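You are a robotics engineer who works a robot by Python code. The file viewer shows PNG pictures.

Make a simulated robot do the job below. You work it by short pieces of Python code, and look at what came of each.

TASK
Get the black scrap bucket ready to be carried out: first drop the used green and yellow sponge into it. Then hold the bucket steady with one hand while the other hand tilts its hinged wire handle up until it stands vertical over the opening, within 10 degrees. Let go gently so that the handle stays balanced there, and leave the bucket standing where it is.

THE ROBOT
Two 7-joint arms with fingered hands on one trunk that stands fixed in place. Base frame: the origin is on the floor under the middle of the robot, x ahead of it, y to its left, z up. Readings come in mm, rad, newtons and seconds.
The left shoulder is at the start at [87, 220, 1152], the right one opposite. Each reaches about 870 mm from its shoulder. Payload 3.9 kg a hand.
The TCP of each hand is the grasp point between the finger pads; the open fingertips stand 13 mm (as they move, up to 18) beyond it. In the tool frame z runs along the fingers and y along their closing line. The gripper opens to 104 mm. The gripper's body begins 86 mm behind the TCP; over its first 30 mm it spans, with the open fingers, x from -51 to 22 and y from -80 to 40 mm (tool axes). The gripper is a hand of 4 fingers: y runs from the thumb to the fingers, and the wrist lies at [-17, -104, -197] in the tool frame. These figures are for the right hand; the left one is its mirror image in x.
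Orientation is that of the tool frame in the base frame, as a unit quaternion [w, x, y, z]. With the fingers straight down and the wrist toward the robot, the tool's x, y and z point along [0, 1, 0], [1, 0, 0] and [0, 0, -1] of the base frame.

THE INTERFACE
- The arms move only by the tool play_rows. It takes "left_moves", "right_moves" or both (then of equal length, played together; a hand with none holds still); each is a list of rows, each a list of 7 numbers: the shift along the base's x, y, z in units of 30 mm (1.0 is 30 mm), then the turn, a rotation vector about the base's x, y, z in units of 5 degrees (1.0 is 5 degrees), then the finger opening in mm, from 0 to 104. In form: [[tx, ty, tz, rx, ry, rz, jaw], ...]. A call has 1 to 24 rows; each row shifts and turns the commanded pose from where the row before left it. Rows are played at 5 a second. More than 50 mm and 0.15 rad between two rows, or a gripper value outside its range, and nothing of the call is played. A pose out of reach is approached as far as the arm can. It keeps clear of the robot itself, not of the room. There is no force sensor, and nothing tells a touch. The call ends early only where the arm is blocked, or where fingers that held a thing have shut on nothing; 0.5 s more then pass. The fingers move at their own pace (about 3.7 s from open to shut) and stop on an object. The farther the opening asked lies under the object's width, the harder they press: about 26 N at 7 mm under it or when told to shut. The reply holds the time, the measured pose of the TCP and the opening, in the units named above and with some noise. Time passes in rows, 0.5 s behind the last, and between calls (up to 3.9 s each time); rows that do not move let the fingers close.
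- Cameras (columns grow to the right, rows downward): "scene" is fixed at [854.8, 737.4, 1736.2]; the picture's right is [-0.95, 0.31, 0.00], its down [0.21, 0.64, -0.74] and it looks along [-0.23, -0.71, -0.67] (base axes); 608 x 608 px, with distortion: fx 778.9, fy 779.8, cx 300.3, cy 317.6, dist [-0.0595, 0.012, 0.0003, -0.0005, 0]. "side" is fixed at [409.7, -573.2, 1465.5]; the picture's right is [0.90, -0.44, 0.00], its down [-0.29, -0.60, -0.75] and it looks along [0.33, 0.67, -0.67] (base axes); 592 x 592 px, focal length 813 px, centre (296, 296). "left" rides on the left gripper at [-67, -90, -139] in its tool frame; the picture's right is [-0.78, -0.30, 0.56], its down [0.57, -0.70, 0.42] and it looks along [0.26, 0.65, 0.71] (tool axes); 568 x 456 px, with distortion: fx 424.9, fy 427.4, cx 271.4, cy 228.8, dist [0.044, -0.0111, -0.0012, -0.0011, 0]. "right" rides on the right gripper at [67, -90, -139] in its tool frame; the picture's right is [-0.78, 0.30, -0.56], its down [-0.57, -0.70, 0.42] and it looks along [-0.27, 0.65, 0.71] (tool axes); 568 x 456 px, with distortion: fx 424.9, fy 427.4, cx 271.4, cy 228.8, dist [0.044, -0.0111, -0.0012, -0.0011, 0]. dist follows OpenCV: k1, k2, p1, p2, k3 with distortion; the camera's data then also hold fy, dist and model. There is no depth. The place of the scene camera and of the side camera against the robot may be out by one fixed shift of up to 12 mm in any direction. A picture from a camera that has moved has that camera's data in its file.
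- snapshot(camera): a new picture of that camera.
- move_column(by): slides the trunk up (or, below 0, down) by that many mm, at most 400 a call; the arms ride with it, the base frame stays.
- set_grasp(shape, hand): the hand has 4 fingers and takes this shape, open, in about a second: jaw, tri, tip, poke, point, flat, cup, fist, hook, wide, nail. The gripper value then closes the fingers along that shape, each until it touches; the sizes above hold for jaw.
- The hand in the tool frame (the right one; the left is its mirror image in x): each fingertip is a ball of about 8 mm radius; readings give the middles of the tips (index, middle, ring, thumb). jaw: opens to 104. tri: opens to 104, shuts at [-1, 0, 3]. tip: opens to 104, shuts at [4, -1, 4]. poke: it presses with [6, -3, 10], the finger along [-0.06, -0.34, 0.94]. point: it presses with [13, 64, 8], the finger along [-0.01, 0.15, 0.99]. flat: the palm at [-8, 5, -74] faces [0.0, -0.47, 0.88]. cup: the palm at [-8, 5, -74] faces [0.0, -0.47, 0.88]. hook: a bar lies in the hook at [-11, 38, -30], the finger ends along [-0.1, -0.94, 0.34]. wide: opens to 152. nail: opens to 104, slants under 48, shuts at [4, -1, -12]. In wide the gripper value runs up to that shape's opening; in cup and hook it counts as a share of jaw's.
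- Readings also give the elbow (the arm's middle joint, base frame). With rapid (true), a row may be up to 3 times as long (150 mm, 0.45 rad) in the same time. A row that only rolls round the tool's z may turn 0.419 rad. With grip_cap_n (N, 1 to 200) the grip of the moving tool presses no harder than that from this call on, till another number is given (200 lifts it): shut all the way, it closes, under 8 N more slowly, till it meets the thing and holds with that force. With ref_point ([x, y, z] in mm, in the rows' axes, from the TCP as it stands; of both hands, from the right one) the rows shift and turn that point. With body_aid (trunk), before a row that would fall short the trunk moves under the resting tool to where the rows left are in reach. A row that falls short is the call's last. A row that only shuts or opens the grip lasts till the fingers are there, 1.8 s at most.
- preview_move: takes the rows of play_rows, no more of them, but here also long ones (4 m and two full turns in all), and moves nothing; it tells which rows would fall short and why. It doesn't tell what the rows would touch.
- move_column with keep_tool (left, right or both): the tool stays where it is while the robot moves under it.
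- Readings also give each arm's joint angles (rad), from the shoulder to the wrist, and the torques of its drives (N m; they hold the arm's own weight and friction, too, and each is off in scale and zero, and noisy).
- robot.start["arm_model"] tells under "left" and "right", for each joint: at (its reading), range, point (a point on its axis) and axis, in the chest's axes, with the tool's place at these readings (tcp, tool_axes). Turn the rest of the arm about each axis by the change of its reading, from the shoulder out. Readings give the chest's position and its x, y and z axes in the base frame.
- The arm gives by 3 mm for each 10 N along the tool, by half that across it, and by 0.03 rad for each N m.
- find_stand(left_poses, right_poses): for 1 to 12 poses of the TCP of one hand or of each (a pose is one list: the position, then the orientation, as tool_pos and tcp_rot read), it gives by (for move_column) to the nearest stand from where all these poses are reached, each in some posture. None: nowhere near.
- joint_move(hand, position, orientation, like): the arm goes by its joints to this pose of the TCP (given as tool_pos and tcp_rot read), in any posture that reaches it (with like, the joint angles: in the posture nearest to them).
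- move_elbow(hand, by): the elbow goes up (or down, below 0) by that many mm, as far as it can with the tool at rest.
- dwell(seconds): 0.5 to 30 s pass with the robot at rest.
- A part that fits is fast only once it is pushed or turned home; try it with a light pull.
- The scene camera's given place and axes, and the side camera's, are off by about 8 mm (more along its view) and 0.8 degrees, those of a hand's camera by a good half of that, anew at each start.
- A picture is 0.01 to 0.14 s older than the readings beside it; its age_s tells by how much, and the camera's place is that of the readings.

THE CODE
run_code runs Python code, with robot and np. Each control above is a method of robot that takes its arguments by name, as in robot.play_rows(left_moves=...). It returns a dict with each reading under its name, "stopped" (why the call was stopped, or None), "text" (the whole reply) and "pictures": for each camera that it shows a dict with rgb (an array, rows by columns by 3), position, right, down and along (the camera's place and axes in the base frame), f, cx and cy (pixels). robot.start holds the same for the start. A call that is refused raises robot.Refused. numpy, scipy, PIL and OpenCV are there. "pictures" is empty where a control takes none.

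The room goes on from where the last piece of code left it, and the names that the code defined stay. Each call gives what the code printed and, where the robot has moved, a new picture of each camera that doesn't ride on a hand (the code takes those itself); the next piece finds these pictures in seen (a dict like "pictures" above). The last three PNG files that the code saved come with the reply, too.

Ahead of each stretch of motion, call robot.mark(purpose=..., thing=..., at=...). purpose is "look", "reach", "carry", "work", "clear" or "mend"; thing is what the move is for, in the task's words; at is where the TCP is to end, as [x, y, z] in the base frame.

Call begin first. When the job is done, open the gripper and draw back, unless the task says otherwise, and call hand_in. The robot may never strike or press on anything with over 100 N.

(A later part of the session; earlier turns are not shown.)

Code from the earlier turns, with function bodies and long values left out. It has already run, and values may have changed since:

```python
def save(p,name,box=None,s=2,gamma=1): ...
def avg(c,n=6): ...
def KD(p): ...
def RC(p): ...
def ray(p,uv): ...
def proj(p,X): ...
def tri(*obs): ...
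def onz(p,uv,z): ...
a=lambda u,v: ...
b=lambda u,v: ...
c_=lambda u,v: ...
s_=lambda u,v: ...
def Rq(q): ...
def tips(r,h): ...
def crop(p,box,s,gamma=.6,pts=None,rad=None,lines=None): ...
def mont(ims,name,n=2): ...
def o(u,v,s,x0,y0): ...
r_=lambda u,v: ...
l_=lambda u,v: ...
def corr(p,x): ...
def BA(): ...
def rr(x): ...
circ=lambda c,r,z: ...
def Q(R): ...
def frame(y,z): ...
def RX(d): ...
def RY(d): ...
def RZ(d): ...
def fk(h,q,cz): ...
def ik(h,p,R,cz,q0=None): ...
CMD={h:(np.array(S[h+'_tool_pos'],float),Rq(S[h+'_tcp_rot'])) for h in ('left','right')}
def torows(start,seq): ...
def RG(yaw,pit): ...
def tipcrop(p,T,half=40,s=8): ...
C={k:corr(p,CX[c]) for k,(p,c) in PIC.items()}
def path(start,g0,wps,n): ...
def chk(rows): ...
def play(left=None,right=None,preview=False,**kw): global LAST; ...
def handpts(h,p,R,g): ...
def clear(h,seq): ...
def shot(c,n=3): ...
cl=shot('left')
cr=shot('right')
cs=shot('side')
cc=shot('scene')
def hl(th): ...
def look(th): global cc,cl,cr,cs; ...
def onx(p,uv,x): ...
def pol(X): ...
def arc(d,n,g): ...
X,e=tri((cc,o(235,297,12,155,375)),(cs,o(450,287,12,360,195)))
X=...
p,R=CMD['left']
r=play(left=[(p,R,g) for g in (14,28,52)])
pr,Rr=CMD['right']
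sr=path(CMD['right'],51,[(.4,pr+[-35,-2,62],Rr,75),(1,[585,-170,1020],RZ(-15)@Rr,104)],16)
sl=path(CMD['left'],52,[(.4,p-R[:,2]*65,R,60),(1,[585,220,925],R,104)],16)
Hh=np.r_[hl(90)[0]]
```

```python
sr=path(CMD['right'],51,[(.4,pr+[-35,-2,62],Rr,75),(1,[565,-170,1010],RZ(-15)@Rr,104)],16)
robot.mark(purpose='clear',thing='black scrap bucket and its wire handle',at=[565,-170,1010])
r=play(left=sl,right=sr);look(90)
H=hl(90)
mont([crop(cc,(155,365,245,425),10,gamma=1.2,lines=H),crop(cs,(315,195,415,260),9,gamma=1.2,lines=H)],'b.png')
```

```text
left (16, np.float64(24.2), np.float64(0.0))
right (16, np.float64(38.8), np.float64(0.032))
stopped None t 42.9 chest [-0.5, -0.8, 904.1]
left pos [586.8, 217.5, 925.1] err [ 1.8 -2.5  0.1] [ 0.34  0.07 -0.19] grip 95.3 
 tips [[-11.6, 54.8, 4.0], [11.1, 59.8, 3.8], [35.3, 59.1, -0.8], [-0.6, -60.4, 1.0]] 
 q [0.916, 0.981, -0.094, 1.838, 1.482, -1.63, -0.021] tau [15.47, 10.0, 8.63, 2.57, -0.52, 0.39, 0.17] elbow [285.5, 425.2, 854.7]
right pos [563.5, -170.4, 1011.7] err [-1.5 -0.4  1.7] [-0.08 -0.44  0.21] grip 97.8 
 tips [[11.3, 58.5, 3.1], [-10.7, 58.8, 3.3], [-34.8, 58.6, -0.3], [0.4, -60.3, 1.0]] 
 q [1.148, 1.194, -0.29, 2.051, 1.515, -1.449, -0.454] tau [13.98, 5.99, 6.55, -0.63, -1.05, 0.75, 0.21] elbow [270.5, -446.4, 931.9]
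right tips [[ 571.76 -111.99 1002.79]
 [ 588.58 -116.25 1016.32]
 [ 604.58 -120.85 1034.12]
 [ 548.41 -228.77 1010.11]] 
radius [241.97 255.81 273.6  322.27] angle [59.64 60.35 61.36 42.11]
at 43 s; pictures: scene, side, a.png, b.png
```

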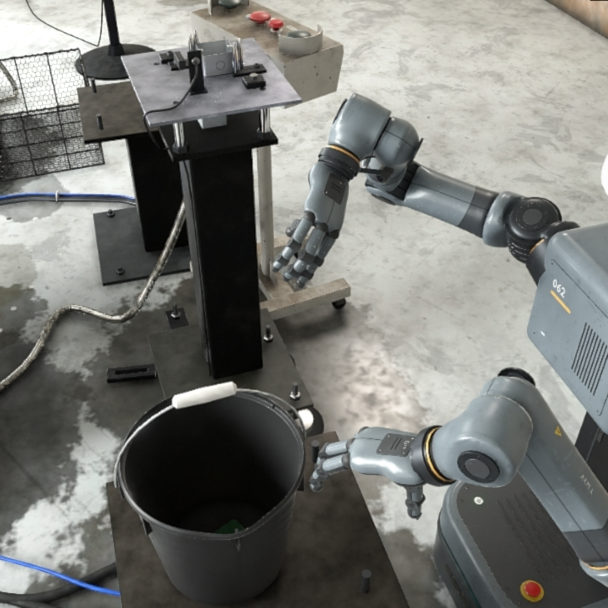

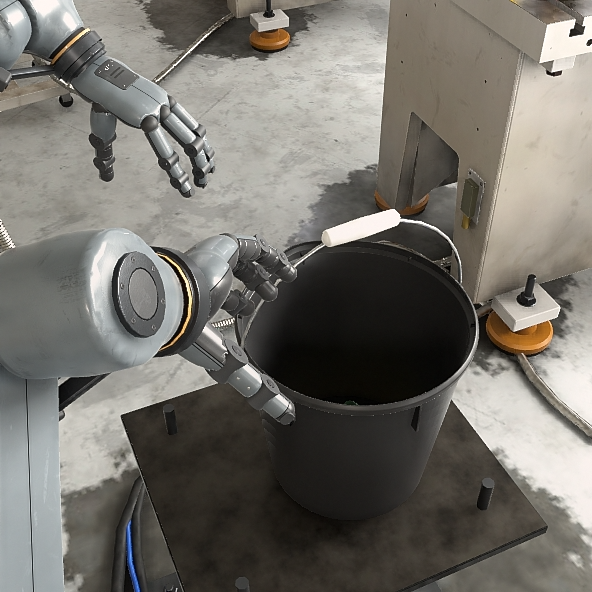

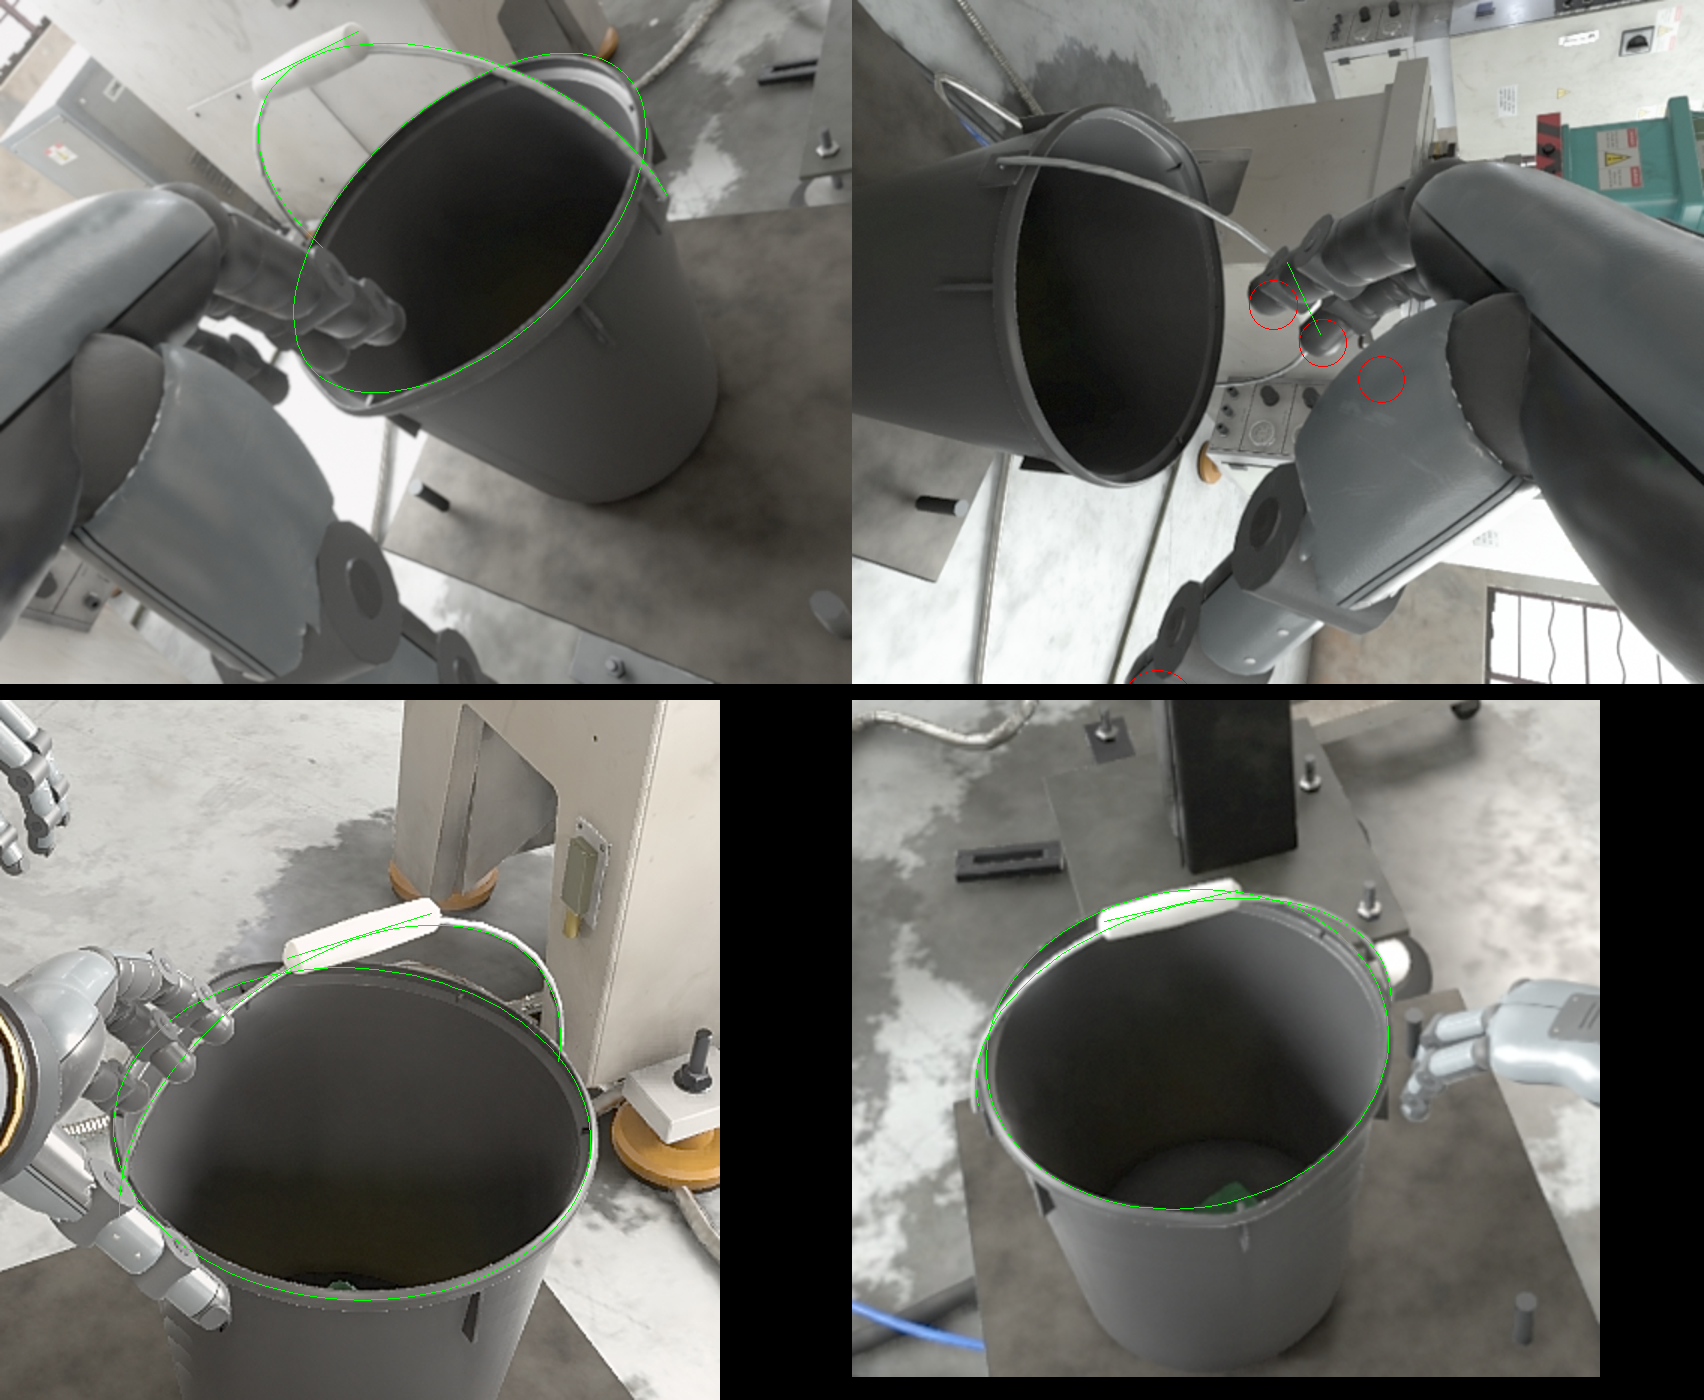

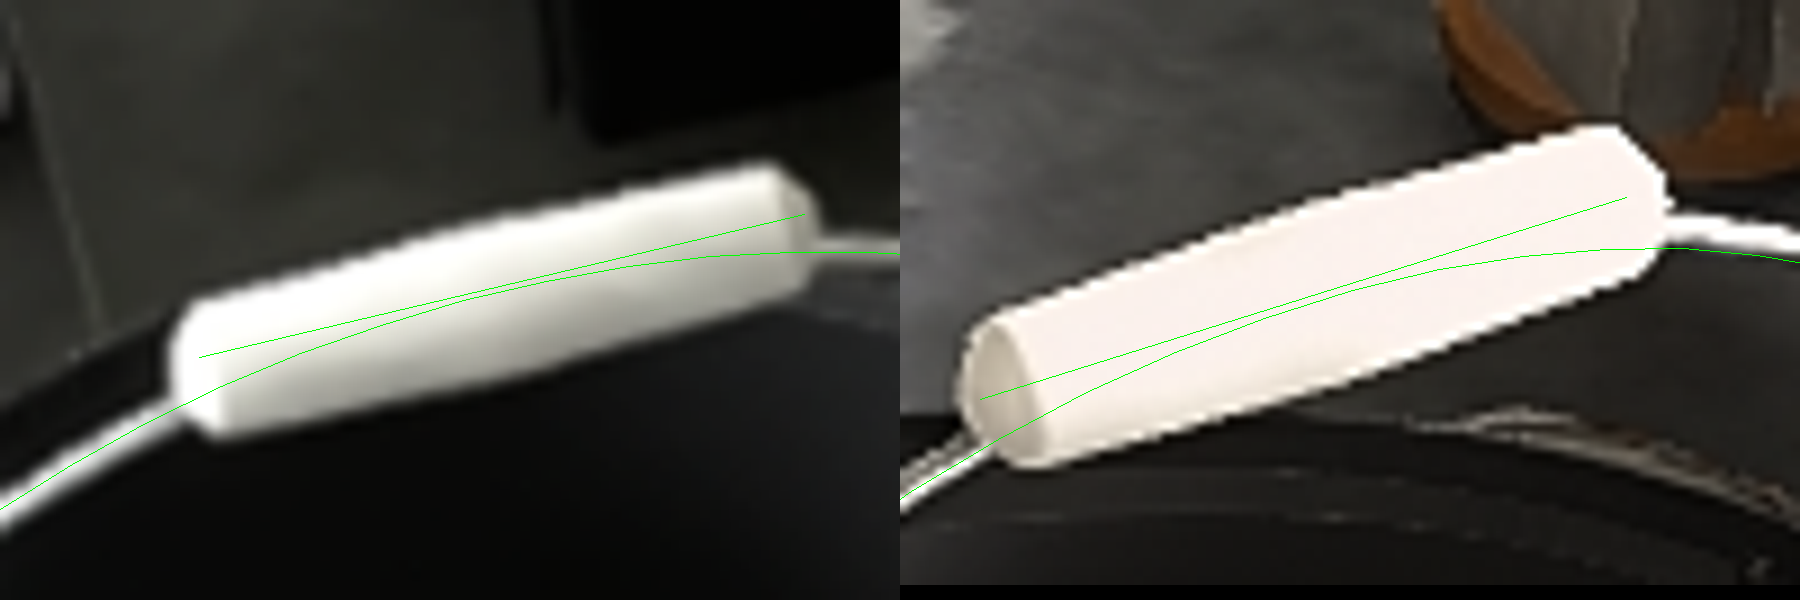

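Request:
hand_in()

```text
Handed in.
```

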